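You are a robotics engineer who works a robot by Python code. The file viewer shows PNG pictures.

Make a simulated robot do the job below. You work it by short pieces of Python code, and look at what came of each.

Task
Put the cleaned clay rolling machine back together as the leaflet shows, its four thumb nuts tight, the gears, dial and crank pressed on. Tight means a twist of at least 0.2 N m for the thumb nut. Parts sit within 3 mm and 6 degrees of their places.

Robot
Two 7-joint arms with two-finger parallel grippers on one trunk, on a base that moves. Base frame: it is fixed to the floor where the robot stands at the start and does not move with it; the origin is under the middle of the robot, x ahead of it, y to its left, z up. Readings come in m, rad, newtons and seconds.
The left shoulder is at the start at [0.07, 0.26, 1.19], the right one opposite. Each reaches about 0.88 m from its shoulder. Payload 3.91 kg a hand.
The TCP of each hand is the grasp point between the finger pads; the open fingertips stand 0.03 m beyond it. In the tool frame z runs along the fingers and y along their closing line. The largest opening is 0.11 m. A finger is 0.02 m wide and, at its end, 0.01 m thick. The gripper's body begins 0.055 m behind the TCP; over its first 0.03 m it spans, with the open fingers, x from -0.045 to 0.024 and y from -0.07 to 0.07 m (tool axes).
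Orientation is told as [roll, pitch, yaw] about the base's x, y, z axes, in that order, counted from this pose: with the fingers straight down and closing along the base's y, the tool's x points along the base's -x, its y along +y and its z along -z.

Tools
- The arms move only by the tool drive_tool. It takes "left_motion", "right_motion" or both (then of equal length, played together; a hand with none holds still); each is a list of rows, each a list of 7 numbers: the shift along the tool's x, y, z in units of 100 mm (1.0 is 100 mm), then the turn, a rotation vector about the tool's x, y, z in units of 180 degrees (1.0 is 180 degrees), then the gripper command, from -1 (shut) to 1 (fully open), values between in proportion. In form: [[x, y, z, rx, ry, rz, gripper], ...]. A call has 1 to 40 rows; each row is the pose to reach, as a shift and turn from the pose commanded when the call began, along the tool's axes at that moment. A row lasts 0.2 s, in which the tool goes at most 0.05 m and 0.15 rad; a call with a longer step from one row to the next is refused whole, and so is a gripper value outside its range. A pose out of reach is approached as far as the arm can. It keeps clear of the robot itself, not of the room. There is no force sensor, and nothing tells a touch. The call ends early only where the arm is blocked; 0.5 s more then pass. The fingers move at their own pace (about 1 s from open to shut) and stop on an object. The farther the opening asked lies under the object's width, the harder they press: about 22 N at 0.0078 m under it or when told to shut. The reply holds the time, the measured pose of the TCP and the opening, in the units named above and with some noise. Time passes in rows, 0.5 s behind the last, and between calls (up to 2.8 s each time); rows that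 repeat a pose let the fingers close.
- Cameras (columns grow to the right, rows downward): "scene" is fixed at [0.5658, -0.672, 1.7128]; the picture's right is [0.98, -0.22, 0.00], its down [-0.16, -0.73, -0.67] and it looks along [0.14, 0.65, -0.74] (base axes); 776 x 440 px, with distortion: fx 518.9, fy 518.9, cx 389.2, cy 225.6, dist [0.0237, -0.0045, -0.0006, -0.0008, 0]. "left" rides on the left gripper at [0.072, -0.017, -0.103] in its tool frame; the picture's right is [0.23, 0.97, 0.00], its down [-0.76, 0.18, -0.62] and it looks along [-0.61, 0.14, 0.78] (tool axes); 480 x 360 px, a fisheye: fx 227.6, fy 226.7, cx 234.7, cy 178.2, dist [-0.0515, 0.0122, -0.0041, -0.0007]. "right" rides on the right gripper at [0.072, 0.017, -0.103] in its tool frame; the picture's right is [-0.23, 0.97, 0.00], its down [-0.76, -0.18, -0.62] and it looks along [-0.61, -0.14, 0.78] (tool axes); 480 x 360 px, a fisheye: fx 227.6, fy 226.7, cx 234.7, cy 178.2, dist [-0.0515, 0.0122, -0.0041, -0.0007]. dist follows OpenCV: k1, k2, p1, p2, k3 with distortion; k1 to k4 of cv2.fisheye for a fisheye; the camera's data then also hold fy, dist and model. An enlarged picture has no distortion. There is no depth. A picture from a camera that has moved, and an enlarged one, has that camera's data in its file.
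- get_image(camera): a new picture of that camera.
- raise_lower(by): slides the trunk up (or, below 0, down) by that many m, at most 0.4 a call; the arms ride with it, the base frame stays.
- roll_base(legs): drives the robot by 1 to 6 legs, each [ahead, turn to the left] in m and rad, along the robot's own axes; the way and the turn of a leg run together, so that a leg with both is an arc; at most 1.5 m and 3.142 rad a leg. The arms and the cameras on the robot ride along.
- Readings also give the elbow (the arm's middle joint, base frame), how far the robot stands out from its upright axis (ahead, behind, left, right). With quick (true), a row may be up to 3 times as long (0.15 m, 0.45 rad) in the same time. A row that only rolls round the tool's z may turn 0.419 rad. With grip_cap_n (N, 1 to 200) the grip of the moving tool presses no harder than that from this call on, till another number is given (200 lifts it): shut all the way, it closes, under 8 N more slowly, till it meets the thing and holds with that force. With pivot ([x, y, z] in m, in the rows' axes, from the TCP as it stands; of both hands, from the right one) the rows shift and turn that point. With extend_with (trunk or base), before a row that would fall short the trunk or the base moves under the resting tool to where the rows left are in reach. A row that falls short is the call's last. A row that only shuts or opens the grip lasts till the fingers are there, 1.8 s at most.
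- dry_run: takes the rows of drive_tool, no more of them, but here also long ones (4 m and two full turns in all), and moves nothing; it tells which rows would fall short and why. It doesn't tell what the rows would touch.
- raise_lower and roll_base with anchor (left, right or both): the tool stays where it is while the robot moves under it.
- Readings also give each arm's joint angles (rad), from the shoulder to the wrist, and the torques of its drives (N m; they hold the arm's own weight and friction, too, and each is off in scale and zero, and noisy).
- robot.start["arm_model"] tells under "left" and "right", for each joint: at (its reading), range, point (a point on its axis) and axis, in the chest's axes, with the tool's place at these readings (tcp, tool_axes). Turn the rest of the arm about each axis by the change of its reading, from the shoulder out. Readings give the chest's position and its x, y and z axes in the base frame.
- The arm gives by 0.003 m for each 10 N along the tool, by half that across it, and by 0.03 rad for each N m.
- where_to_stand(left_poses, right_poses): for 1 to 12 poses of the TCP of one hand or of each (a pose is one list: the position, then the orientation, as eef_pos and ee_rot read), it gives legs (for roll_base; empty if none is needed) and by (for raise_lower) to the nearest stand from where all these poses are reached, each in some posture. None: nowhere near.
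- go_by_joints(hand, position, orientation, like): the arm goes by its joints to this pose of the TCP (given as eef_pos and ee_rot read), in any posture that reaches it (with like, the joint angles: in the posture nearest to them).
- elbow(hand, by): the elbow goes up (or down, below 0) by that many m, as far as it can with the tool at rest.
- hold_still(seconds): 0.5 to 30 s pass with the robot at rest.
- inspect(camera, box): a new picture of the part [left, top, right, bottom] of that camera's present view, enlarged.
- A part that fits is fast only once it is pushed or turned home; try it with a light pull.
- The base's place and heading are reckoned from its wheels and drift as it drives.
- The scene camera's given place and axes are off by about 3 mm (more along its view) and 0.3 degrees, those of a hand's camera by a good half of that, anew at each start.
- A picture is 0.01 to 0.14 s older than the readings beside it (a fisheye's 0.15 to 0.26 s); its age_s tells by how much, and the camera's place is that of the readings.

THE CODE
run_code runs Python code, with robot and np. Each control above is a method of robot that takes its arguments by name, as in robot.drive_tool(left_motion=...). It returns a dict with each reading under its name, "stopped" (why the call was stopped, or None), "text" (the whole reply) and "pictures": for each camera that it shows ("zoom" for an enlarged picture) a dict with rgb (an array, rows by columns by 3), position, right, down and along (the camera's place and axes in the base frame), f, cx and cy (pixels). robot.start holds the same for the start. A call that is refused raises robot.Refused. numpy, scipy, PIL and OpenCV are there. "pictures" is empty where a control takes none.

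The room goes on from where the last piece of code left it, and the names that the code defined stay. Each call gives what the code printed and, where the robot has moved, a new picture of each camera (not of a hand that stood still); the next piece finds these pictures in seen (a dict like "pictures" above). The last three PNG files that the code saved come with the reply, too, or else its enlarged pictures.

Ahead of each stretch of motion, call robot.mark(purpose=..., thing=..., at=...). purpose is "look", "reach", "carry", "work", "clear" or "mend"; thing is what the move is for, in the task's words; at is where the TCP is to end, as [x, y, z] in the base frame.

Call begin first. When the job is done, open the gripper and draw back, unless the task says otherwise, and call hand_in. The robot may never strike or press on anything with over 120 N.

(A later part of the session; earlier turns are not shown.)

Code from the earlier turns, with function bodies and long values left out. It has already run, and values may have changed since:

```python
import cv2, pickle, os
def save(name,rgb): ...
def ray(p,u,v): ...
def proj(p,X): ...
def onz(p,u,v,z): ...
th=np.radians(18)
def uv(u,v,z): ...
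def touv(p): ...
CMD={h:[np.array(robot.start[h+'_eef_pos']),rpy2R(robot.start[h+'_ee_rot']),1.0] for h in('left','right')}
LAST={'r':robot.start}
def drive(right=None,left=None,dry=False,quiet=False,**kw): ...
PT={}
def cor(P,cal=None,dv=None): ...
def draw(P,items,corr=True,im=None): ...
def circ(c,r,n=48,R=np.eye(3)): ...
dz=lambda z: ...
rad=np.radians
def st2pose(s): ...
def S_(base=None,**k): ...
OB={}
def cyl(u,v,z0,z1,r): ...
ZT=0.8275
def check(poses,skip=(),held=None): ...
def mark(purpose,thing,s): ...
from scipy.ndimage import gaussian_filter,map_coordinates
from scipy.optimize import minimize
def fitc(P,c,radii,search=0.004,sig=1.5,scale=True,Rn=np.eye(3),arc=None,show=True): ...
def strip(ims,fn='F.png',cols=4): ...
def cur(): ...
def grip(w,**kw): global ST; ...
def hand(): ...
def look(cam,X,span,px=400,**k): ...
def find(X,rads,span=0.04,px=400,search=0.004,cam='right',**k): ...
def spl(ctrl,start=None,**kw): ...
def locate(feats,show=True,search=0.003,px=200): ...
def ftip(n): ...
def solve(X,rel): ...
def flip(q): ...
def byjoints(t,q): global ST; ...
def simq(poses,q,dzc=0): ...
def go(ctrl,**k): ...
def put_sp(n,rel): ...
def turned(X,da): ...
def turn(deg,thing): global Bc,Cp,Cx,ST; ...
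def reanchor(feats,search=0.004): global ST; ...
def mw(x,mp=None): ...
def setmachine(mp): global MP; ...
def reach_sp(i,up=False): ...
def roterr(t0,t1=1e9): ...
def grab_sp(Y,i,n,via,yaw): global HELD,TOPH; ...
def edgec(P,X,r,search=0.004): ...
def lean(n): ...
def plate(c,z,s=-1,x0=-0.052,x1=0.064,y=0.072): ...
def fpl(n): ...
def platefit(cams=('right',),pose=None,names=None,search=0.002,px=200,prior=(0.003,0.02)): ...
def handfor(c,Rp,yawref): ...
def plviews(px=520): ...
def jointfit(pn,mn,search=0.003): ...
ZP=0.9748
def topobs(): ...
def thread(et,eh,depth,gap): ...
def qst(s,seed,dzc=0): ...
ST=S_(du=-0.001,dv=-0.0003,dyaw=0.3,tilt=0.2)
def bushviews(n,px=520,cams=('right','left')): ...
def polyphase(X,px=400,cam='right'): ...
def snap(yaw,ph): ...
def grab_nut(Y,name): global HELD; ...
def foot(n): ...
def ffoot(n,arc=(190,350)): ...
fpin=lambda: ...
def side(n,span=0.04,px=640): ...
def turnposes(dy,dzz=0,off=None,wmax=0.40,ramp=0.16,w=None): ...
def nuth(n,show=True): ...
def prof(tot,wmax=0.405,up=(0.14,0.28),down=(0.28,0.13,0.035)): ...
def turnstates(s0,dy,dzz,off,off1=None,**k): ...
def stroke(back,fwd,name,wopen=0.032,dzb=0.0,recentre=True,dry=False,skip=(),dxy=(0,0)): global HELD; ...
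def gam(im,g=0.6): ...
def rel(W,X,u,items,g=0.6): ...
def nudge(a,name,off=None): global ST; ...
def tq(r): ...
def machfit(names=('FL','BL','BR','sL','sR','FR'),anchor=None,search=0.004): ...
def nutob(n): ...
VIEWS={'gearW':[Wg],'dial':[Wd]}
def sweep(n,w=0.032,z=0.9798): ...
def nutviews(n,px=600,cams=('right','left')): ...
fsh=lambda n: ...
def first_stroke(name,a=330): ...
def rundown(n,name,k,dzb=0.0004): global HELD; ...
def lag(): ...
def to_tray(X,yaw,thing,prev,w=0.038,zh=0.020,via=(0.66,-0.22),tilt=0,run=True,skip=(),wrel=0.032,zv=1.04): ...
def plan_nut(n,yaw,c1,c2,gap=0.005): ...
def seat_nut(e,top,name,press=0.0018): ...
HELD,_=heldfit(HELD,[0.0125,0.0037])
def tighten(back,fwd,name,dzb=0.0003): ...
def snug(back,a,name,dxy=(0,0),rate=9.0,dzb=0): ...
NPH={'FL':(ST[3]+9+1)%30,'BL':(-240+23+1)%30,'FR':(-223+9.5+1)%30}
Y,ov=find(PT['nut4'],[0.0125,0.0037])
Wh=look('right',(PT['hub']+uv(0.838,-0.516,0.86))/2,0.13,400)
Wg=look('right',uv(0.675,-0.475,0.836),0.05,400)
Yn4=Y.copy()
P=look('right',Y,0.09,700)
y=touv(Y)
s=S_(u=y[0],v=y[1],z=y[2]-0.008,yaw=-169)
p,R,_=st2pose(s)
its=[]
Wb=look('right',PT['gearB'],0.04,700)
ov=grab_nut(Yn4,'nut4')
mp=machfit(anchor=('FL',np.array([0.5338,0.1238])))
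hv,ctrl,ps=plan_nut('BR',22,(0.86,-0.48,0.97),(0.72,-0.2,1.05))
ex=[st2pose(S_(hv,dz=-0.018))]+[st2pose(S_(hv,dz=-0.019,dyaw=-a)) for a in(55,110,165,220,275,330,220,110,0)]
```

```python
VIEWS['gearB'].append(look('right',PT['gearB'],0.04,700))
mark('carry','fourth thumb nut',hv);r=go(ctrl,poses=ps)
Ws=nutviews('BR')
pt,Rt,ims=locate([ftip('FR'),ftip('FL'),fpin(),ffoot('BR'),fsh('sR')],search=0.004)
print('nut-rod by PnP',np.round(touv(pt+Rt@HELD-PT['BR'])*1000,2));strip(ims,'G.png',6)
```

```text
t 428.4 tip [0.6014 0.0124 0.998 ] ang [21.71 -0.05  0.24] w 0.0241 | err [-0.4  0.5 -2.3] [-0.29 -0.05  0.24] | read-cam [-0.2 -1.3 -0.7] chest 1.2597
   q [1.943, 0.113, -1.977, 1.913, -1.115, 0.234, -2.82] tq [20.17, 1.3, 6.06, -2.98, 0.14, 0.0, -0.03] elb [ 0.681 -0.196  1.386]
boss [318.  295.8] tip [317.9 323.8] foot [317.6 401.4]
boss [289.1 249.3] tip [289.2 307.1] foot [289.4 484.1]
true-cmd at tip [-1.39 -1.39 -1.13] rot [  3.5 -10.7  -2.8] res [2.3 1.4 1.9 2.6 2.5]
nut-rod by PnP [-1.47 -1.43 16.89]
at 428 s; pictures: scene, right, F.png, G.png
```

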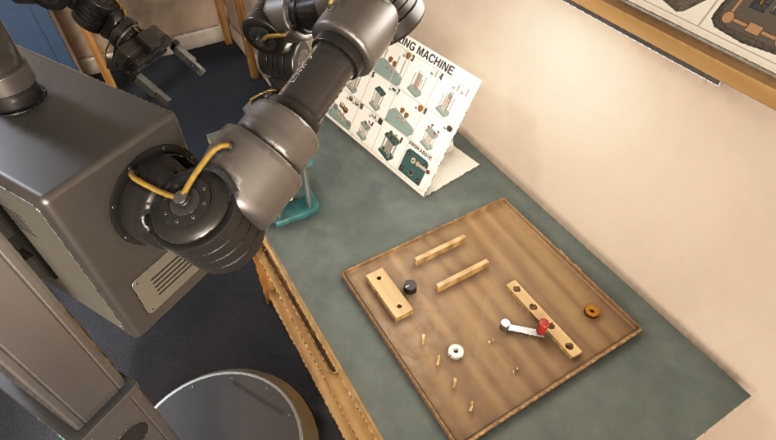

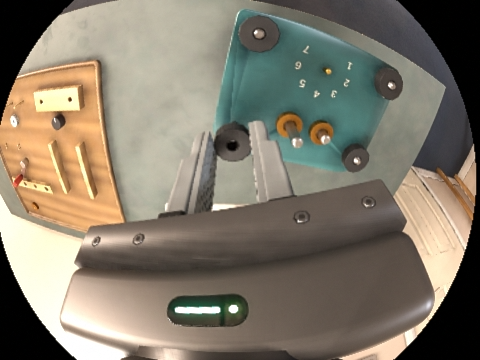

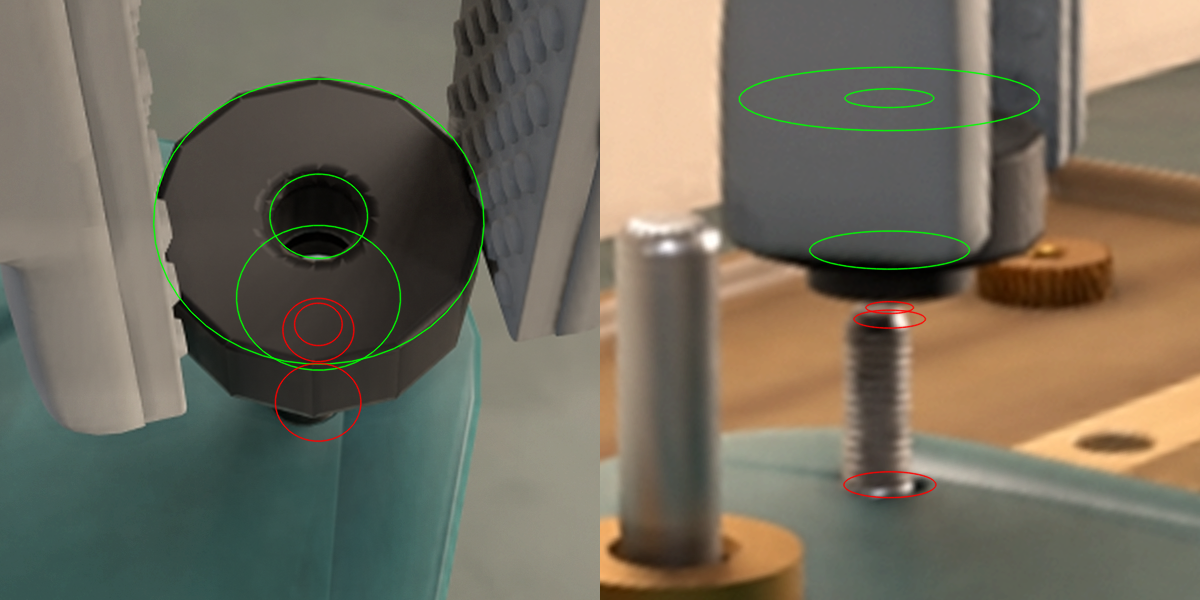

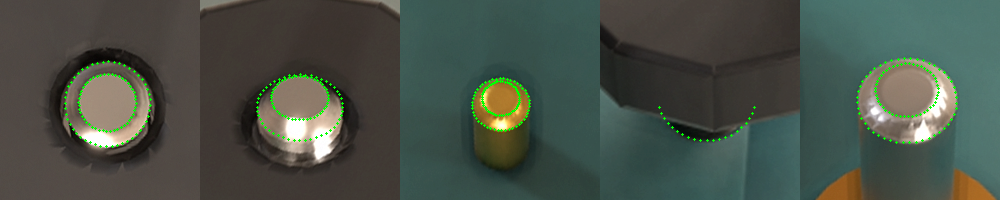

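```python
X=solve(PT['BR'],[(Ws[0],(10,16)),(Ws[1],(11.5,27))]);e=touv(X-PT['BR']);print(e)
e=0.7*e+0.3*np.array([-0.00147,-0.00143,-0.0011])
r=seat_nut(e[:2],0.018+e[2],'fourth thumb nut')
h0,ov0=nuth('BR');ims=[ov0]
if 1.2<h0<2.3:
    r=first_stroke('fourth thumb nut');h1,ov1=nuth('BR');ims.append(ov1)
W,im=side('BR',px=560);strip(ims+[im])
```

```text
d [-0.32 -0.94 -2.39] res [ 0.04  0.15 -0.15 -0.1 ]
[-0.0003 -0.0009 -0.0024]
t 429.9 tip [0.6025 0.0128 0.9862] ang [21.66  0.    0.23] w 0.0241 | err [ 0.1 -0.1  2.2] [-0.34  0.    0.23] | read-cam [-0.6  0.2 -0.4] chest 1.2595
   q [1.916, 0.105, -1.991, 1.894, -1.108, 0.209, -2.831] tq [17.89, 0.8, 5.02, -3.1, 0.58, -0.46, -0.1] elb [ 0.68  -0.189  1.373]
nut top over tip mm 1.33 side mm 0.01 scale 0.998
t 433.8 tip [0.6023 0.0116 0.9841] ang [-307.83    0.39    0.31] w 0.0241 | err [-0.4 -1.1  0.3] [0.17 0.39 0.31] | read-cam [ 1.6 -0.2 -0.4] chest 1.2581
   q [1.838, 0.133, -1.869, 1.88, -1.25, 0.18, 2.892] tq [19.11, 0.55, 6.92, -2.82, 0.81, -0.22, -0.04] elb [ 0.692 -0.194  1.348]
nut top over tip mm 0.44 side mm -0.0 scale 1.0
at 434 s; pictures: scene, right, F.png
```

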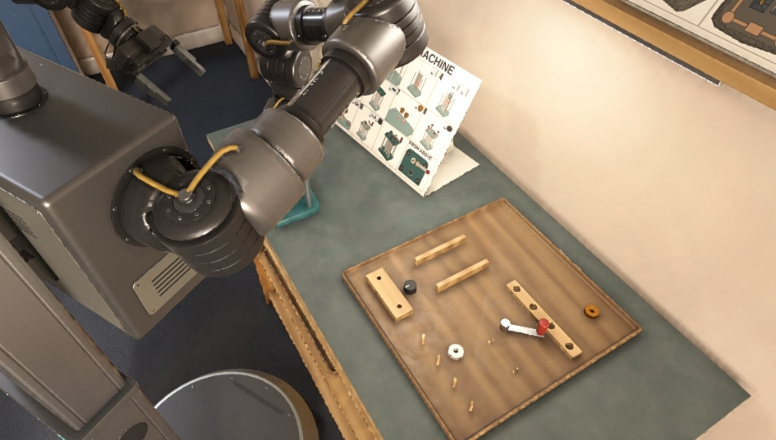

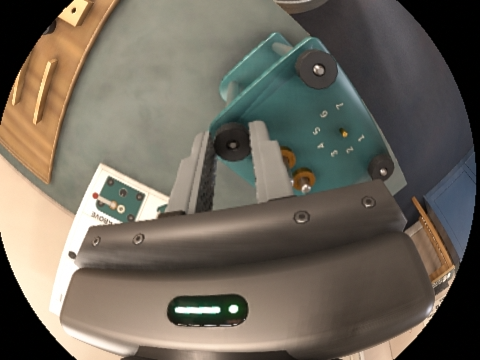

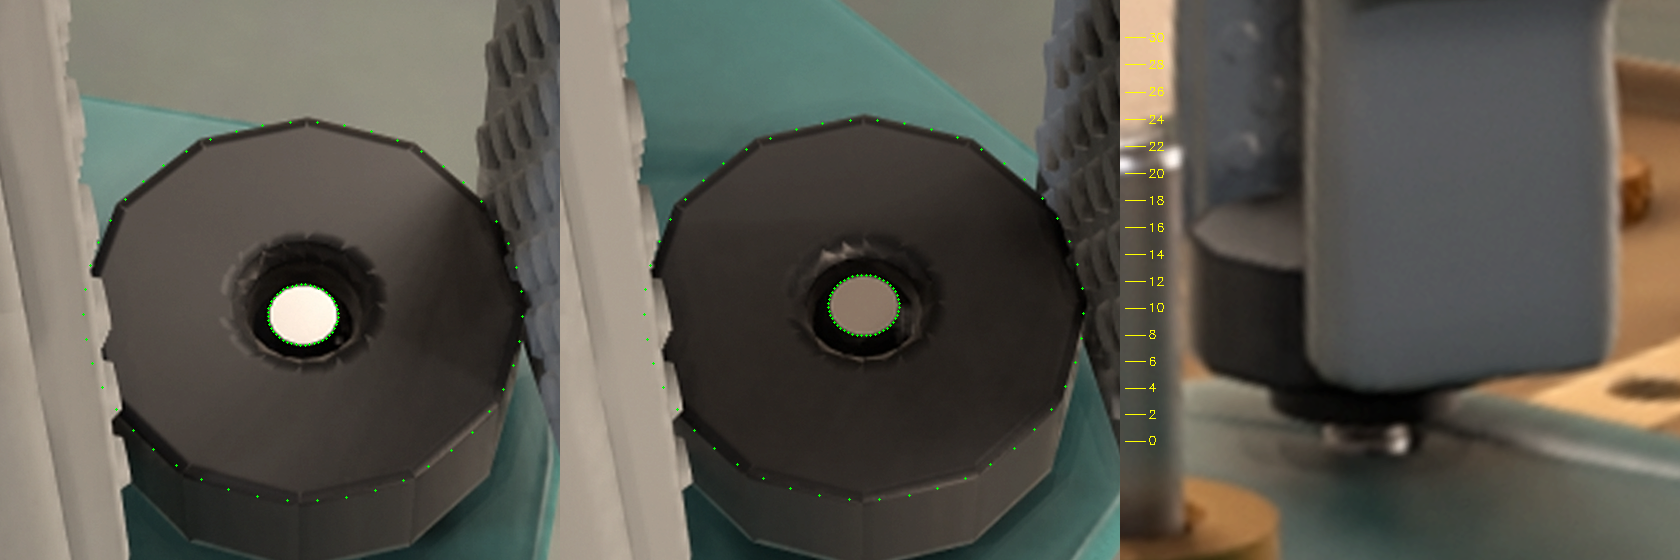

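```python
r,h=rundown('BR','fourth thumb nut',3,dzb=-0.0001)
assert -2.6<h<-1.9
r=tighten(270,240,'fourth thumb nut')
h,ov=nuth('BR');save('G.png',ov)
```

```text
t 442.8 tip [0.6027 0.0121 0.9831] ang [-308.35    0.37    0.19] w 0.0241 | err [-0.4 -1.1  0.3] [-0.35  0.37  0.19] | read-cam [ 0.7 -0.2 -2.6] chest 1.2607
   q [1.843, 0.129, -1.897, 1.88, -1.218, 0.176, 2.901] tq [20.65, 1.52, 7.38, -3.21, 0.5, -0.31, -0.04] elb [ 0.691 -0.191  1.353]
held [-0.03  0.35 21.  ] was [ 0.   0.2 21. ] scale 0.999
nut top over tip mm -0.41 side mm 0.05 scale 0.999
twist 0.007
t 451.8 tip [0.6042 0.0132 0.9804] ang [-308.48    0.38    0.13] w 0.0241 | err [ 1.1 -0.  -1.4] [-0.48  0.38  0.13] | read-cam [-2.2 -1.2 -0.2] chest 1.2572
   q [1.826, 0.133, -1.864, 1.874, -1.255, 0.169, 2.896] tq [20.26, 0.12, 7.93, -2.5, 0.9, -0.29, -0.02] elb [ 0.694 -0.197  1.344]
held [ 0.6   0.29 21.  ] was [ 0.   0.2 21. ] scale 1.01
nut top over tip mm -1.44 side mm -0.01 scale 1.007
twist 0.027
t 460.8 tip [0.604  0.0128 0.9793] ang [-308.1     0.24    0.1 ] w 0.0241 | err [ 0.9 -0.5 -1.4] [-0.1   0.24  0.1 ] | read-cam [ 1.  -0.9  1.7] chest 1.2569
   q [1.845, 0.129, -1.895, 1.88, -1.218, 0.178, 2.896] tq [20.05, 0.07, 7.27, -2.3, 0.59, 0.09, -0.06] elb [ 0.689 -0.195  1.351]
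held [ 0.85  0.31 21.  ] was [ 0.   0.2 21. ] scale 1.011
nut top over tip mm -2.27 side mm 0.05 scale 1.009
twist -0.013
t 468.4 tip [0.603  0.0137 0.9805] ang [-277.7     0.35    0.06] w 0.0244 | err [-0.1  0.4 -0.2] [0.3  0.35 0.06] | read-cam [ 1.  -0.9 -1.7] chest 1.261
   q [1.836, 0.124, -1.899, 1.876, -1.218, 0.168, 2.363] tq [19.92, 0.75, 7.43, -1.89, 0.59, 0.17, 0.12] elb [ 0.69  -0.192  1.353]
held [ 0.72  0.05 21.  ] was [ 0.   0.2 21. ] scale 1.0
twist 0.167 lag 4.0000000000001705
nut top over tip mm -2.68 side mm -0.09 scale 1.006
at 468 s; pictures: scene, right, F.png, G.png
```

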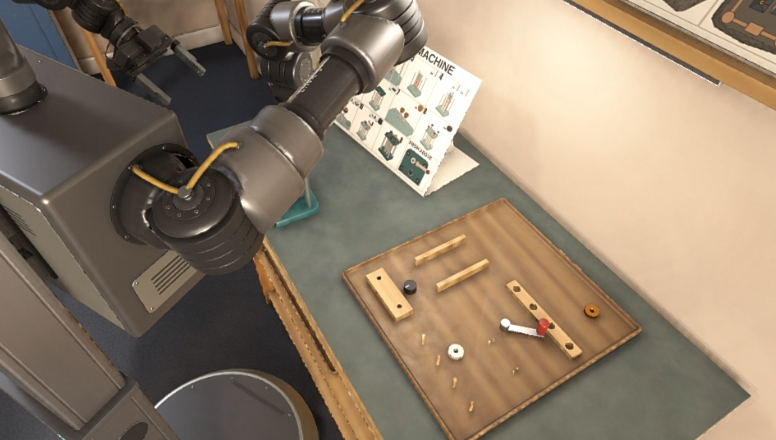

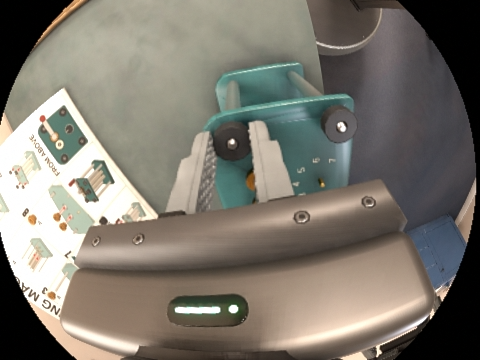

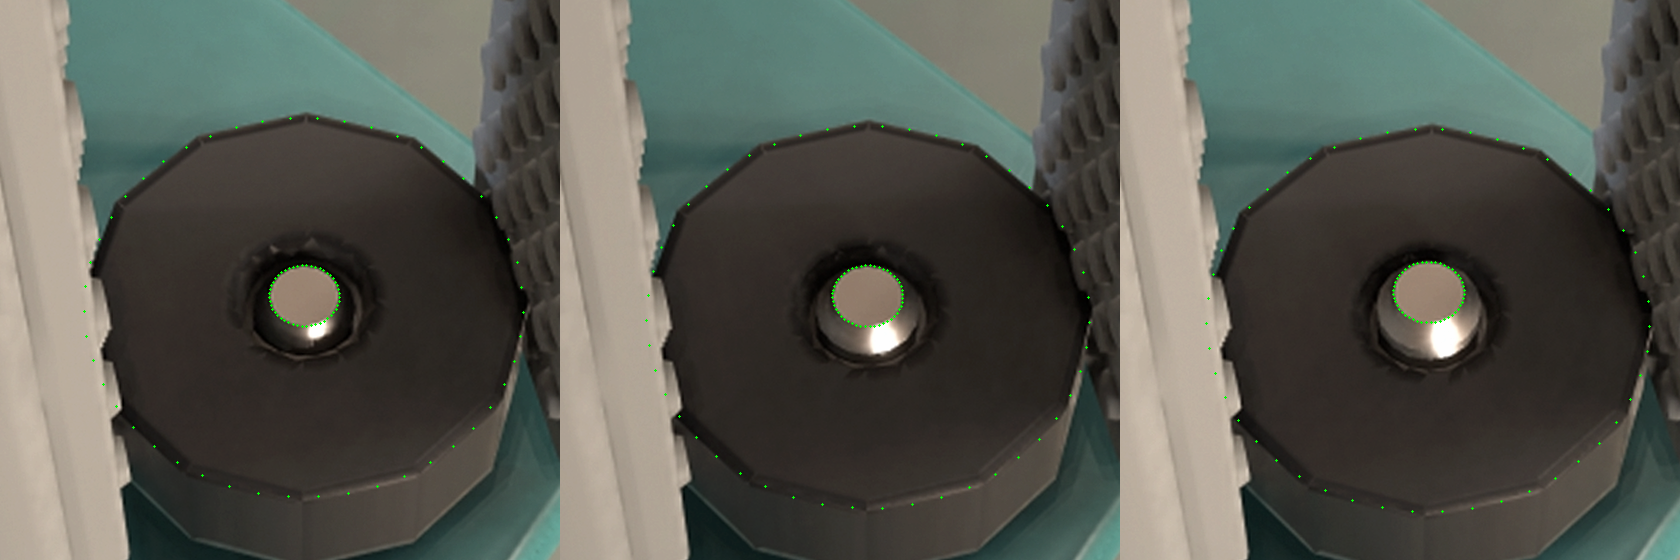

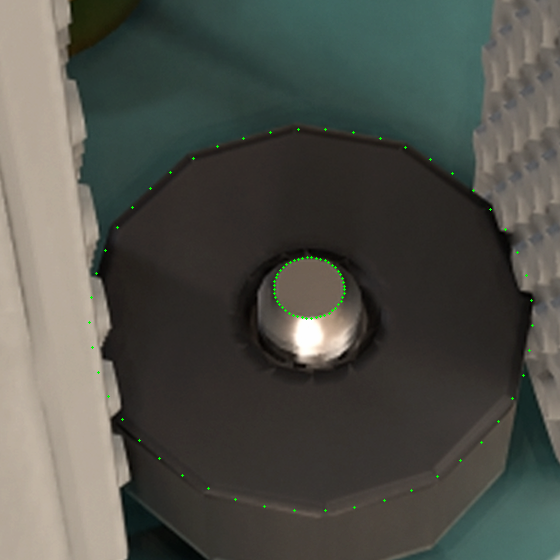

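```python
r=nudge(24,'fourth thumb nut');print('lag',lag());h,ov=nuth('BR');strip([ov])
```

```text
yaw -302.0 twist 0.237 J7 2.773 w 0.0244 t 469.2 
held [ 1.17  0.12 21.  ] was [ 0.   0.2 21. ] scale 0.999
lag -2.9999999999998295
nut top over tip mm -2.57 side mm 0.04 scale 1.004
at 469 s; pictures: scene, right, F.png
```

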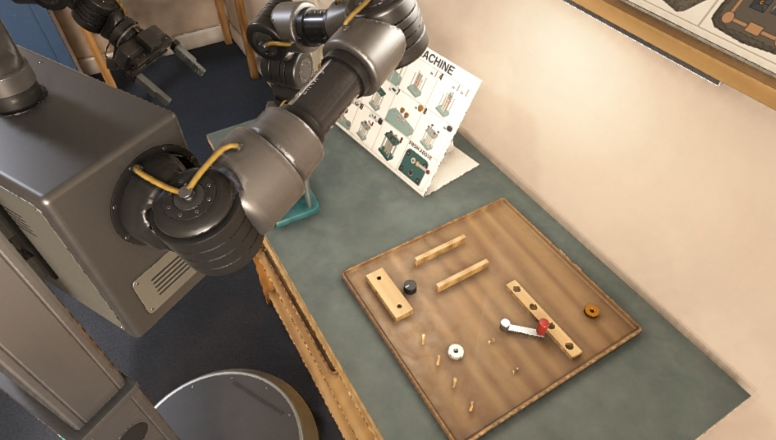

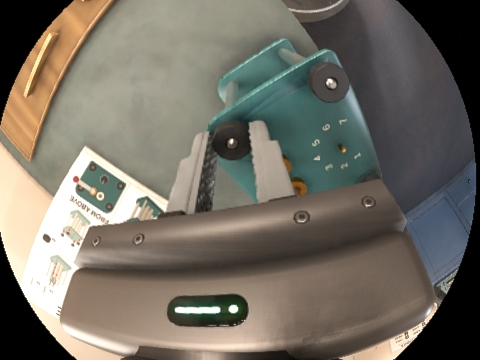

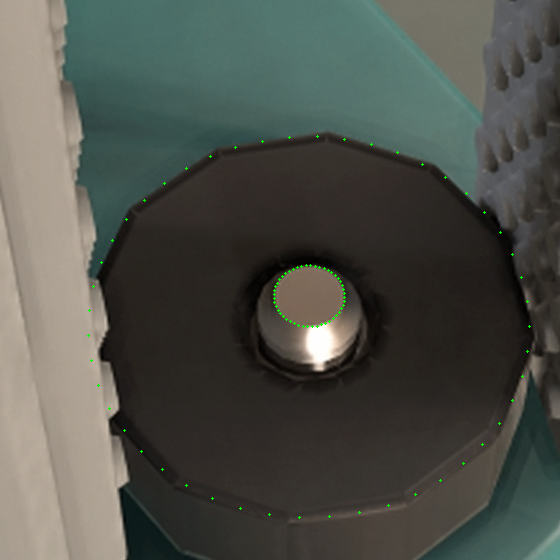

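```python
nutob('BR');NPH['BR']=(-302-3+1)%30
def ntop(n): return PT[n]-dz(0.0025)
Y,ov=find(PT['FR'],[0.002,(0.003,-0.001)],span=0.02,px=240);ph=polyphase(Y-dz(0.0025));print(ph,NPH)
def hop(n,Y,yaw,zlift,prev,thing,run=True):
    y=touv(Y);s0=S_(w=0.032);e=S_(u=y[0],v=y[1],z=0.9805,yaw=yaw,w=0.032)
    ctrl=[S_(s0,z=zlift-0.006),S_(s0,z=zlift+0.008,d=[(e[0]-s0[0])*.15,(e[1]-s0[1])*.15,0],dyaw=(yaw-s0[3])*.15),S_(e,z=zlift+0.008,d=[(s0[0]-e[0])*.15,(s0[1]-e[1])*.15,0],dyaw=(s0[3]-yaw)*.1),S_(e,z=zlift-0.006),e]
    ps=spl(ctrl,start=s0,vmax=0.03,acc=0.006);print(len(ps));sv=list(CMD['right']);CMD['right']=list(st2pose(s0));check(ps);CMD['right']=sv
    d=drive(right=[st2pose(s0)]+ps,dry=True)
    if run:
        assert 'every row' in d['text']
        mark('clear',prev,s0);grip(0.032);mark('reach',thing,e);return go(ctrl,poses=ps)
YFR=Y;yw=snap(-243,ph[0]+1);print(yw)
hop('FR',YFR,yw,1.012,'fourth thumb nut','first thumb nut',run=False);save('F.png',ov)
```

```text
found [0.5307 0.0214 0.9903] shift [2.3 5.3 0. ] scale 0.959
(np.float64(19.0), 0.0125) {'FL': np.float64(14.99999999999983), 'BL': 24, 'FR': 27.5, 'BR': 26}
-250.0
13
clear {'FR': (8.9, 'tip'), 'BR': (13.0, 'tip'), 'scR': (19.8, 'tip'), 'rR': (14.0, 'fing'), 'sBR': (21.0, 'tip'), 'sFR': (15.1, 'tip'), 'top': (5.7, 'tip'), 'dpin': (28.7, 'tip'), 'uR': (9.5, 'tip'), 'nFR': (-0.7, 'tip'), 'nBR': (3.5, 'tip')}
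dry 14 every row is in reach
at 469 s; pictures: scene, F.png
```

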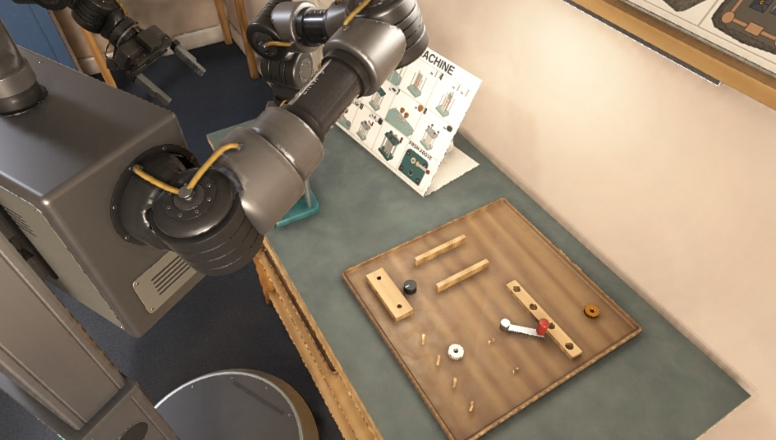

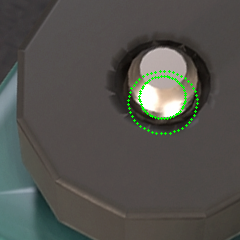

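```python
mp=machfit(names=('FL','BL','sL','sR','FR'),anchor=('BR',np.array([0.6031,0.0133])),search=0.005)
def remach(mp):
    setmachine(mp);topobs();[nutob(n) for n in('BL','FR','FL','BR')]
    for n in('uL','uR'):
        a=touv(PT['bL' if n=='uL' else 'bR']);OB[n]=cyl(a[0],a[1],ZP,0.9804,0.010)
remach(mp)
Y,ov=find(ntop('FR'),[0.0125,(0.002,0.0025)],span=0.04,search=0.005);print(polyphase(Y));save('F.png',ov)
```

```text
mp [0.569  0.0692] -3.1103601485196126 cam [-0.4 -0.4  0.4] res [-0.3 -0.   0.2  0.2  0.3 -0.3 -0.6  5.1  0.3 -1.6 -0.4 -0.4  0.3 -0.2 -0.1]
machine [0.569  0.0692] -3.1103601485196126
found [0.5307 0.0214 0.9878] shift [1.5 4.2 0. ] scale 1.009
(np.float64(20.0), 0.0125)
at 469 s; pictures: G.png, F.png
```

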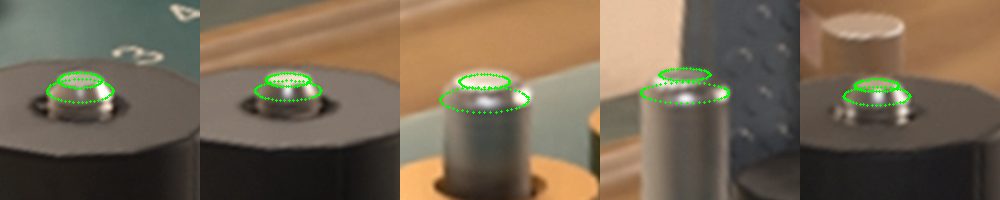

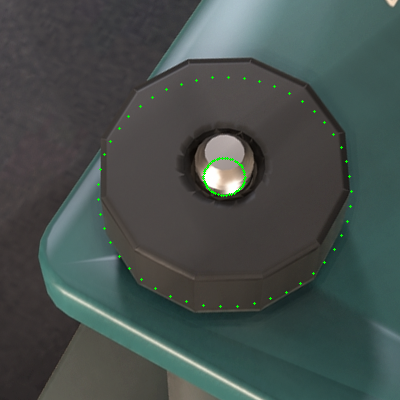

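```python
ims=[]
for X,its in[(PT['FR'],[circ(PT['FR'],.002),circ(ntop('FR'),.0125)]),(PT['BR'],[circ(PT['BR'],.002),circ(ntop('BR'),.0125)]),(fpin()[0],[circ(fpin()[0],.0013)]),(PT['FL'],[circ(PT['FL'],.002),circ(ntop('FL'),.0125)])]:
    P=look('right',X,0.04,400);ims.append(draw(P,its));print(touv(cor(P)['position']),proj(cor(P),X))
strip(ims);print(ST,cur())
```

```text
[ 0.5506 -0.0376  1.1141] [194.5836 217.0742]
[ 0.5506 -0.0376  1.1141] [214.3435 210.335 ]
[ 0.5506 -0.0376  1.1141] [200.7541 216.498 ]
[ 0.5506 -0.0376  1.1141] [200.1936 214.8677]
[   0.6031    0.0132    0.9806 -302.        0.        0.        0.    ] [   0.6026    0.0137    0.9791 -301.4625    0.4191    0.1583    0.    ]
at 469 s; pictures: F.png
```

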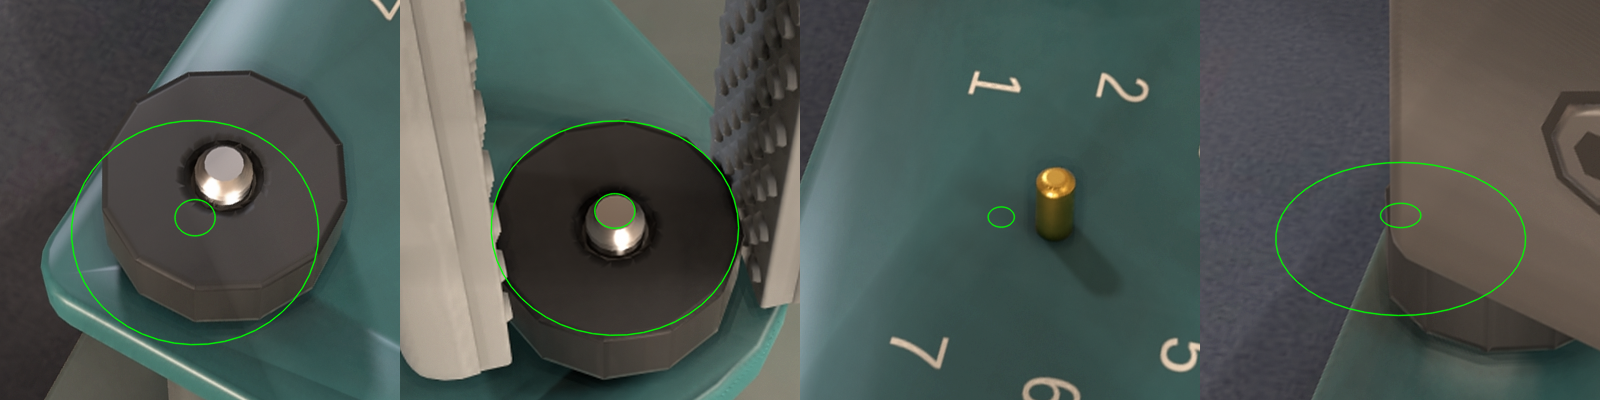

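```python
YFR=PT['FR']+uv(0.0003,0.0003,0)-uv(0,0,0)
r=hop('FR',YFR,-244,1.012,'fourth thumb nut','first thumb nut')
def centre(n):
    Y,ov=find(ntop(n),[0.0125,(0.002,0.0025)],span=0.04,search=0.003);ph=polyphase(Y)[0]
    d=touv(Y)[:2]-ST[:2];dy=(ph+1-ST[3]+15)%30-15;print('offset',np.round(d*1000,2),'dyaw',dy);return d,dy,ov
d,dy,ov=centre('FR');W,im=side('FR',px=400);strip([ov,im])
```

```text
13
clear {'FR': (12.5, 'tip'), 'BR': (12.9, 'tip'), 'scR': (22.3, 'tip'), 'rR': (15.3, 'fing'), 'sBR': (21.3, 'tip'), 'sFR': (16.7, 'tip'), 'top': (5.7, 'tip'), 'uR': (10.8, 'tip'), 'nFR': (3.1, 'tip'), 'nBR': (3.5, 'tip')}
dry 14 every row is in reach
t 469.8 tip [0.603  0.0137 0.9796] ang [-302.21    0.44    0.13] w 0.0322 | err [-0.1  0.4 -1. ] [-0.21  0.44  0.13] | read-cam [ 1.  -1.1 -0.6] chest 1.2602
   q [1.82, 0.133, -1.871, 1.873, -1.248, 0.162, 2.782] tq [20.45, 1.15, 6.79, -2.22, 0.08, 0.1, -0.01] elb [ 0.694 -0.194  1.343]
t 472.7 tip [0.5292 0.0177 0.98  ] ang [-244.26    0.08    0.06] w 0.0322 | err [-0.2  0.1 -0.5] [-0.26  0.08  0.06] | read-cam [ 1.6 -0.6 -0.6] chest 1.2606
   q [1.902, -0.003, -1.927, 2.032, -1.108, 0.147, 2.054] tq [19.35, 1.94, 6.27, -2.31, 0.1, 0.16, -0.1] elb [ 0.662 -0.15   1.375]
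found [0.5298 0.0171 0.9878] shift [ 0.7 -0.1  0. ] scale 1.005
offset [ 0.37 -0.44] dyaw 4.0
at 473 s; pictures: scene, right, F.png
```

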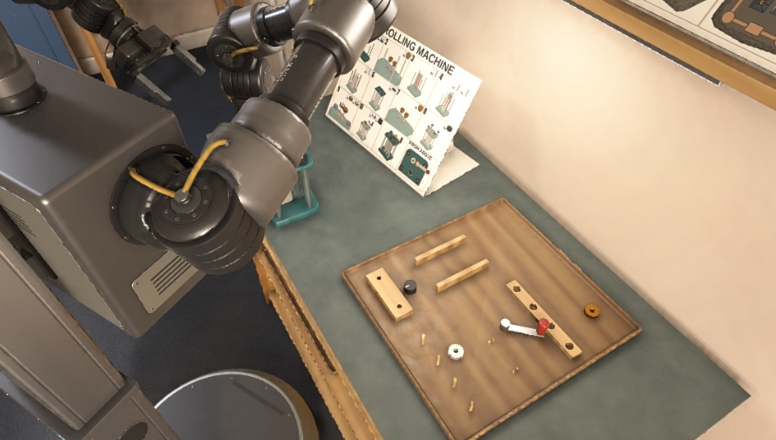

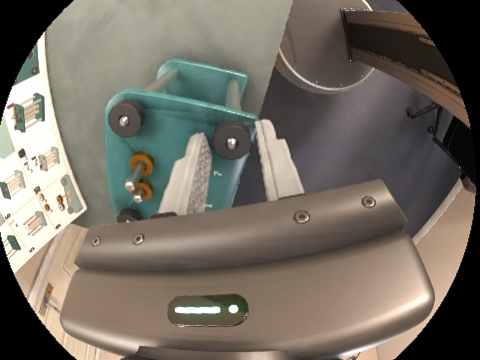

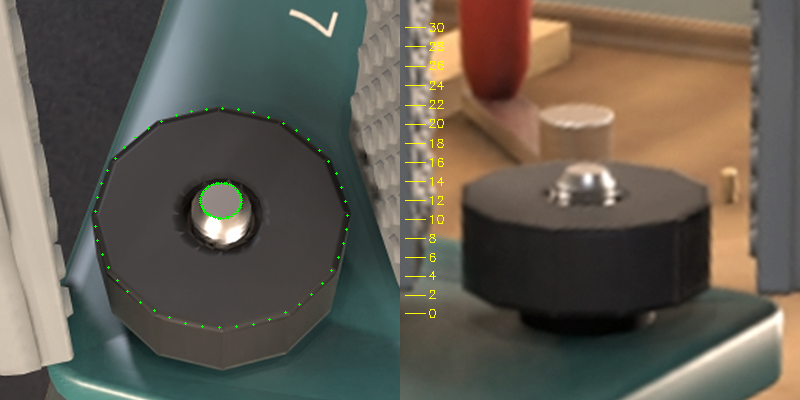

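```python
def retry(d,dy,a,name):
    global HELD
    s1=S_(d=[d[0],d[1],0],dyaw=dy);s2=S_(s1,w=0);fr=np.cumsum([.25,.33,.3,.11,.01])
    ss=[s1,s2]+[S_(s2,dyaw=-a*f) for f in fr];HELD=np.array([0,0.0002,0.021])
    mark('work',name,ss[-1]);r=go([ss[-1]],poses=[st2pose(s) for s in ss]);l=lag();print('twist',round(tq(r),3),'lag',l);return r,l
r,l=retry(d,dy,24,'first thumb nut');h,ov=nuth('FR');strip([ov])
```

```text
t 475.0 tip [0.5282 0.0171 0.9785] ang [-263.94    0.26   -0.19] w 0.025 | err [-1.6 -0.1 -2. ] [ 0.06  0.26 -0.19] | read-cam [ 2.6 -0.8  0.4] chest 1.2607
   q [1.887, 0.003, -1.908, 2.028, -1.134, 0.147, 2.393] tq [20.45, 2.41, 6.7, -2.32, -0.07, -0.19, 0.02] elb [ 0.663 -0.156  1.366]
held [ 0.54  0.17 21.  ] was [ 0.   0.2 21. ] scale 1.004
twist 0.067 lag -9.0
nut top over tip mm -2.75 side mm 0.01 scale 1.004
at 475 s; pictures: scene, right, F.png
```

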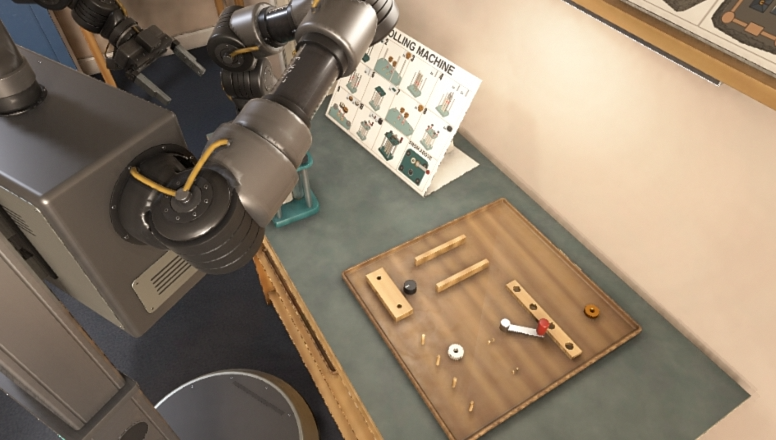

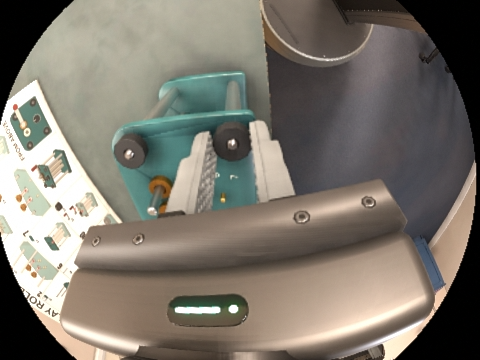

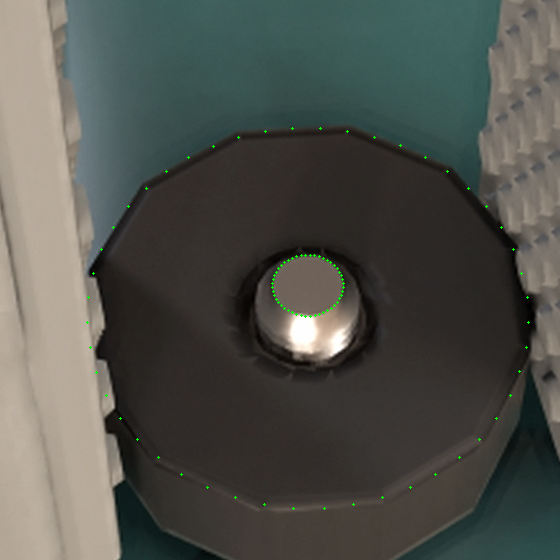

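```python
def tri(obs):
    A=np.zeros((3,3));b=np.zeros(3)
    for P,u in obs:
        Q=cor(P);d=ray(Q,*u);d/=np.linalg.norm(d);M=np.eye(3)-np.outer(d,d);A+=M;b+=M@Q['position']
    return np.linalg.solve(A,b)
ims=[];obs=[]
for P in VIEWS['gearB']:
    u,k,ov=fitc(P,PT['gearB'],[0.0051,(0.0041,-0.001)],search=0.005,scale=True);obs.append((P,u));Yb=onz(cor(P),*u,PT['gearB'][2]);print(touv(Yb),k)
    ims.append(cv2.resize(draw(P,[circ(Yb,.014),circ(Yb-dz(.0085),.014),circ(Yb-dz(.0085),.0041)],im=ov),(600,600)))
P=VIEWS['gearW'][0];X0=onz(cor(P),368,362,0.836)
u,k,ov=fitc(P,X0,[0.0051],search=0.002,scale=False);Yw=onz(cor(P),*u,0.836);print('white',touv(Yw));PT['gearW']=Yw
ims.append(cv2.resize(draw(P,[circ(Yw,.014),circ(Yw-dz(.0085),.014)],im=ov),(600,600)));strip(ims)
# teeth of the brass gear
P=VIEWS['gearB'][0];Yb=onz(cor(P),*obs[0][1],PT['gearB'][2]);q=proj(cor(P),circ(Yb,0.0133,720)[:-1]);g=map_coordinates(P['rgb'][...,0].astype(float),[q[:,1],q[:,0]],order=1)
F=abs(np.fft.rfft(g-g.mean()));print('teeth',np.argsort(-F[15:60])[:3]+15)
Ws=look('scene',Yw,0.12,500);save('G.png',draw(Ws,[circ(Yw,.014)]))
```

```text
[ 0.9636 -0.5318  0.8362] 1.0158588351889368
[ 0.9628 -0.5322  0.8362] 1.014875541728253
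white [ 0.6801 -0.4629  0.836 ]
teeth [36 37 35]
at 475 s; pictures: F.png, G.png
```

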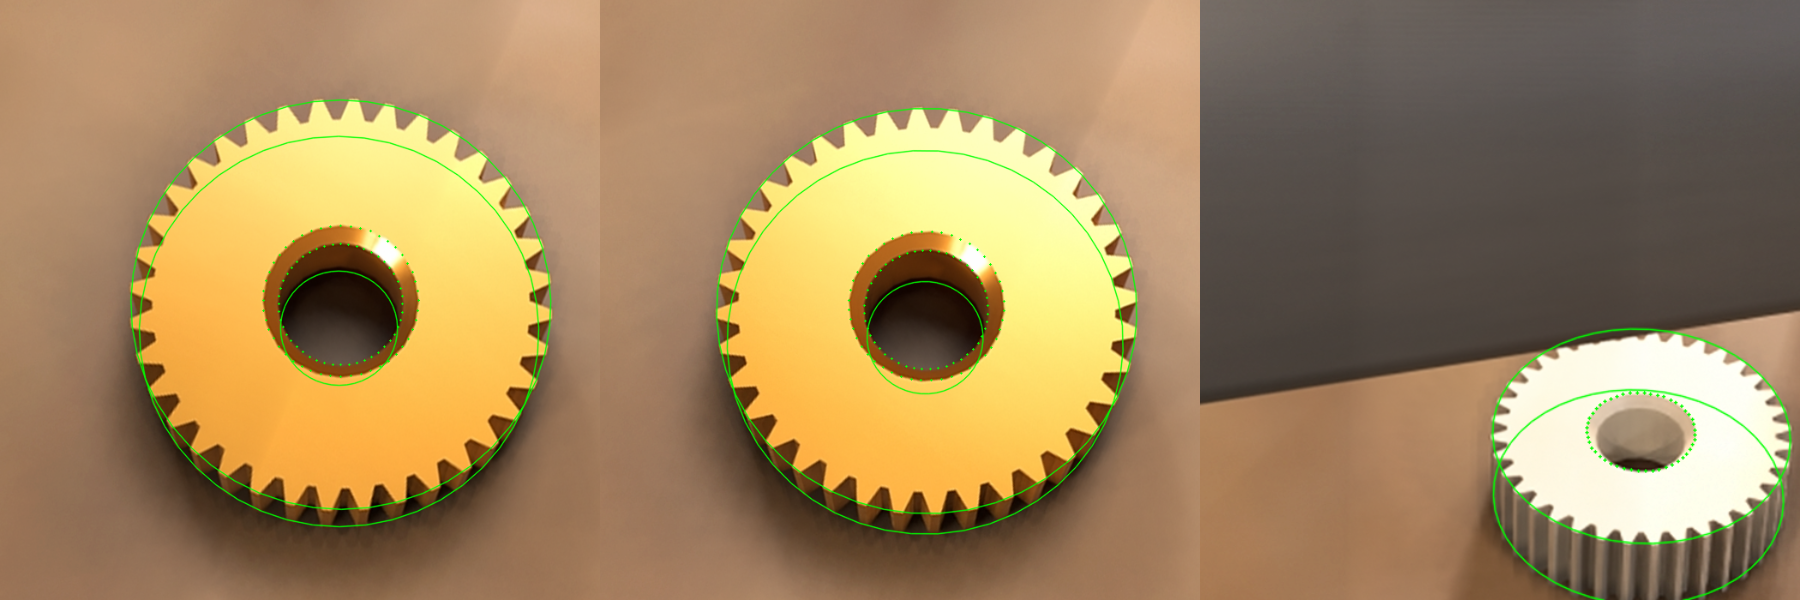

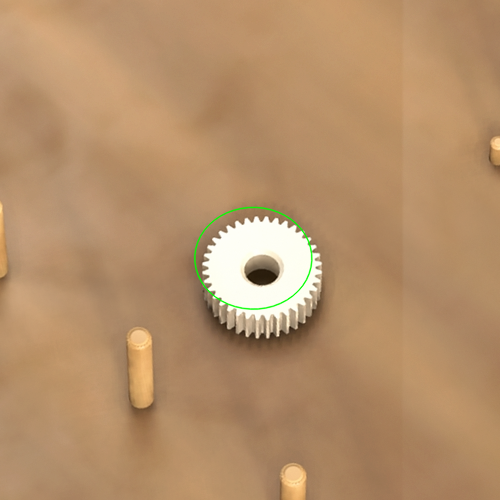

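```python
PT['gearW']=uv(0.6805,-0.464,0.8365);PT['gearB']=uv(0.9633,-0.532,0.8365)
OB['gearW']=cyl(0.6805,-0.464,ZT,0.8365,0.014)
y=touv(PT['gearW']);hv=S_(u=y[0],v=y[1],z=y[2]+0.022,yaw=-268,w=0.042);s0=S_(w=0.032)
ctrl=[S_(s0,dz=0.04),S_(s0,z=1.04,dv=-0.07,du=0.04,w=0.042),S_(hv,u=0.70,v=-0.27,z=0.98),S_(hv,z=0.915),hv]
ps=spl(ctrl,start=s0);print(len(ps));sv=list(CMD['right']);CMD['right']=list(st2pose(s0));check(ps);CMD['right']=sv
q=simq(ps,LAST['r']['right_joint angles']);print('J2max',q[:,1].max(),'J4max',q[:,3].max(),np.round(q[-1],2));d=drive(right=[st2pose(s0)]+ps,dry=True)
```

```text
18
clear {'FR': (12.1, 'tip'), 'sFR': (21.5, 'tip'), 'top': (11.4, 'tip'), 'nFR': (2.3, 'tip'), 'pegs': (10.5, 'tip'), 'gearW': (23.2, 'tip')}
J2max 1.4787968361783723 J4max 2.319075762751607 [ 1.81  1.46 -2.38  2.09 -1.05 -0.25  1.01  0.  ]
dry 19 every row is in reach
at 475 s; pictures: scene
```

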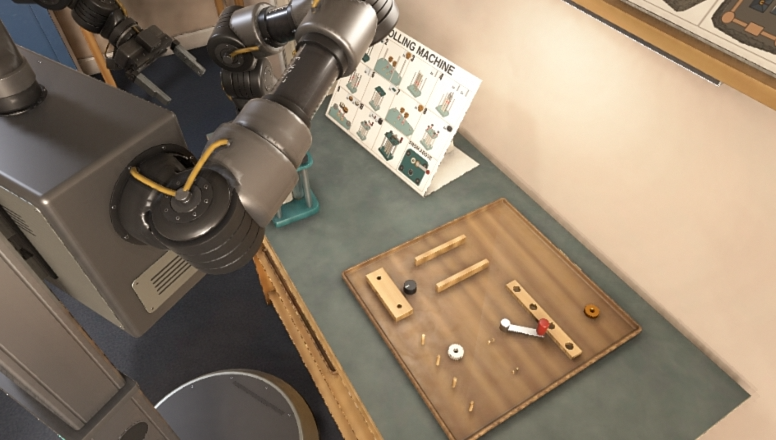

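```python
ctrl=[S_(s0,dz=0.04),S_(s0,z=1.035,dv=-0.07,du=0.05,w=0.042),S_(hv,u=0.72,v=-0.27,z=0.94),S_(hv,du=0.005,dv=0.012,z=0.885),hv]
ps=spl(ctrl,start=s0);print(len(ps));sv=list(CMD['right']);CMD['right']=list(st2pose(s0));check(ps);CMD['right']=sv
q=simq(ps,LAST['r']['right_joint angles']);print('J2max',q[:,1].max(),np.round(q[-1],2));d=drive(right=[st2pose(s0)]+ps,dry=True);assert 'every row' in d['text']
mark('clear','first thumb nut',s0);grip(0.032);mark('reach','white gear',hv);r=go(ctrl)
Y,ov=find(PT['gearW'],[0.0051,0.0138],span=0.045,px=600,search=0.004)
Wh=look('right',PT['hub'],0.12,600);VIEWS['hub']=[Wh]
strip([draw(look('right',Y,0.045,600),[circ(Y,.014),circ(Y,.0051),circ(Y-dz(.009),.014)]),Wh['rgb']])
```

```text
18
clear {'FR': (12.0, 'tip'), 'sFR': (21.4, 'tip'), 'top': (11.3, 'tip'), 'nFR': (2.2, 'tip'), 'pegs': (10.5, 'tip'), 'gearW': (23.2, 'tip')}
J2max 1.459037993833242 [ 1.81  1.46 -2.37  2.09 -1.05 -0.25  1.01  0.  ]
dry 19 every row is in reach
t 476.0 tip [0.5297 0.0173 0.9804] ang [-264.09    0.26   -0.14] w 0.032 | err [-0.1  0.2 -0.1] [-0.09  0.26 -0.14] | read-cam [-0.  -0.2 -0.6] chest 1.26
   q [1.888, 0.003, -1.906, 2.026, -1.136, 0.148, 2.391] tq [19.02, 1.89, 6.14, -1.99, 0.09, 0.08, -0.05] elb [ 0.665 -0.152  1.37 ]
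t 479.8 tip [ 0.6795 -0.4647  0.8589] ang [-267.85    0.1    -0.26] w 0.0419 | err [-1.  -0.7  0.4] [ 0.15  0.1  -0.26] | read-cam [ 0.9 -0.7 -1.9] chest 1.2576
   q [1.827, 1.494, -2.29, 2.129, -1.164, -0.218, 1.037] tq [7.19, -4.0, 5.76, 0.14, 0.22, 0.0, -0.07] elb [ 0.584 -0.654  1.25 ]
found [ 0.68   -0.4686  0.8365] shift [-0.5 -4.6  0. ] scale 0.996
at 480 s; pictures: scene, right, F.png
```

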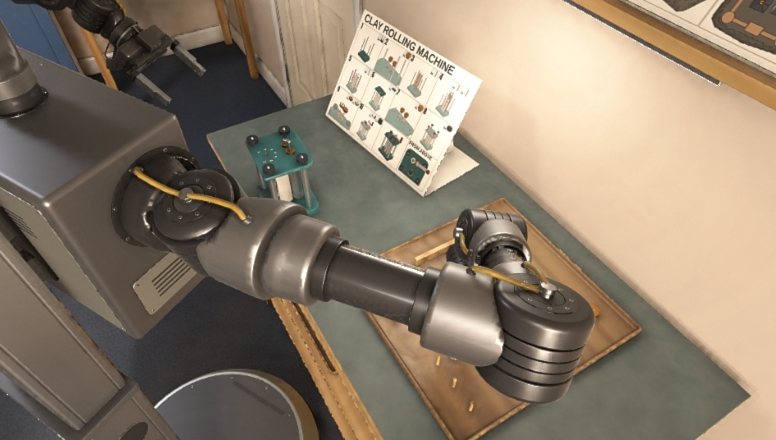

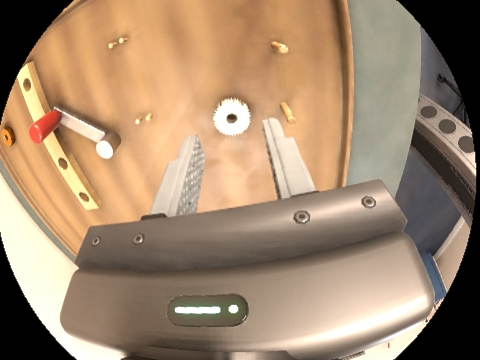

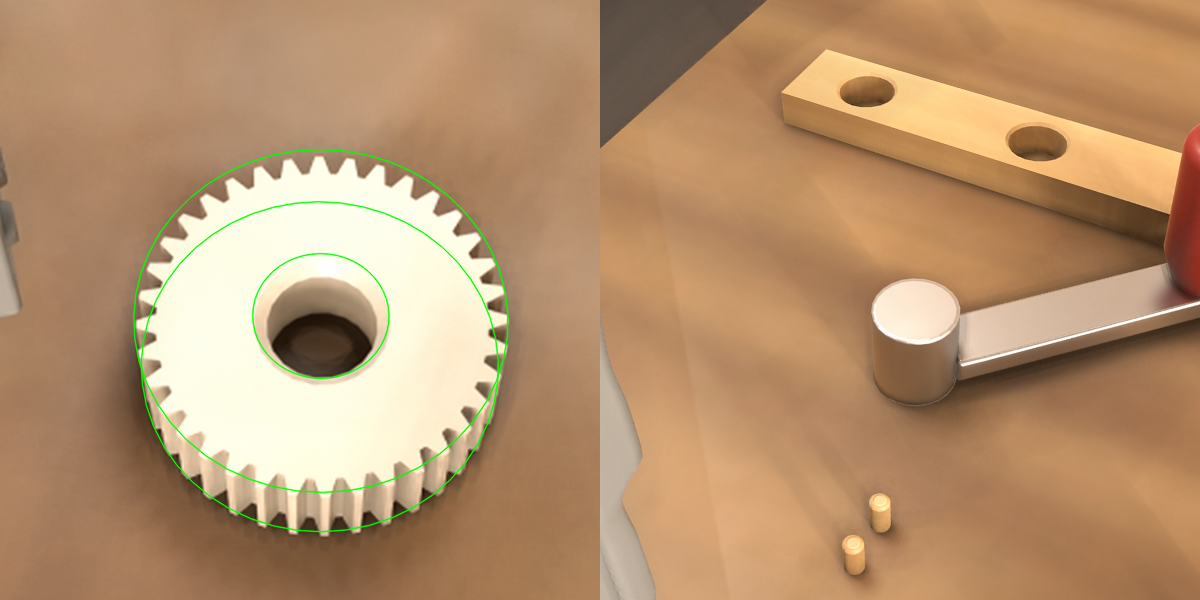

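```python
def gearfit(X,cam='right',px=600,search=0.002):
    """centre of a gear from its chamfer and teeth; returns point on z=X[2], tooth phase (deg mod 10, table frame), radius"""
    P=look(cam,X,0.04,px);Q=cor(P);im=gaussian_filter(P['rgb'].astype(float),(1,1,0));a=np.linspace(0,2*np.pi,720,endpoint=False)
    def amp(c,r):
        q=proj(Q,c+np.c_[r*np.cos(a+th),r*np.sin(a+th),0*a]);g=np.stack([map_coordinates(im[...,k],[q[:,1],q[:,0]],order=1) for k in range(3)],1).sum(1)
        g=g-gaussian_filter(g,10,mode='wrap');return (g*np.exp(36j*a)).mean()
    best=max((abs(amp(X+[dx,dy,0],0.0133)),dx,dy) for dx in np.arange(-search,search+1e-6,0.00025) for dy in np.arange(-search,search+1e-6,0.00025))
    s=minimize(lambda x:-abs(amp(X+[x[0]/1000,x[1]/1000,0],x[2]/1000)),[best[1]*1000,best[2]*1000,13.3],method='Nelder-Mead',options=dict(initial_simplex=np.array([best[1]*1000,best[2]*1000,13.3])+np.vstack([[0,0,0],np.eye(3)*.15]),xatol=.01))
    c=X+[s.x[0]/1000,s.x[1]/1000,0];ph=np.degrees(np.angle(amp(c,s.x[2]/1000)))/36%10
    its=[circ(c,.014),circ(c,.0051)]+[c+0.0145*np.array([np.cos(rad(ph+10*k)+th),np.sin(rad(ph+10*k)+th),0]) for k in range(0,36,3)]
    print('gear',touv(c),'phase',round(ph,2),'r',round(s.x[2],2));return c,ph,draw(P,its)
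Y,ph,ov=gearfit(Y)
y=touv(Y);r=go([S_(u=y[0],v=y[1],dz=-0.008),S_(u=y[0],v=y[1],z=0.8300)]);r=grip(0)
p,R=hand();c,ph,ov2=gearfit(Y,search=0.003);HELD=R.T@(c-p);print(HELD*1000);OB.pop('gearW');strip([ov,ov2])
```

```text
gear [ 0.6799 -0.4692  0.8365] phase 9.91 r 13.02
t 481.0 tip [ 0.6787 -0.4688  0.83  ] ang [-267.84    0.05   -0.19] w 0.0419 | err [-1.3  0.4 -0. ] [ 0.16  0.05 -0.19] | read-cam [ 0.7 -1.4 -0.5] chest 1.2539
   q [1.735, 1.477, -2.3, 2.079, -1.059, -0.248, 0.988] tq [7.52, -3.0, 5.61, 0.4, 0.16, 0.0, -0.06] elb [ 0.589 -0.653  1.241]
t 481.7 tip [ 0.6785 -0.4686  0.8306] ang [-267.91    0.01   -0.13] w 0.0256 | err [-1.4  0.5  0.6] [ 0.09  0.01 -0.13] | read-cam [-0.1 -0.4 -1.8] chest 1.2539
   q [1.733, 1.477, -2.3, 2.08, -1.059, -0.25, 0.99] tq [7.51, -3.11, 5.45, 0.52, 0.19, 0.05, -0.04] elb [ 0.589 -0.653  1.241]
gear [ 0.6795 -0.4675  0.8365] phase 9.83 r 13.01
[-1.6329  0.3656 23.5   ]
at 482 s; pictures: scene, right, F.png
```

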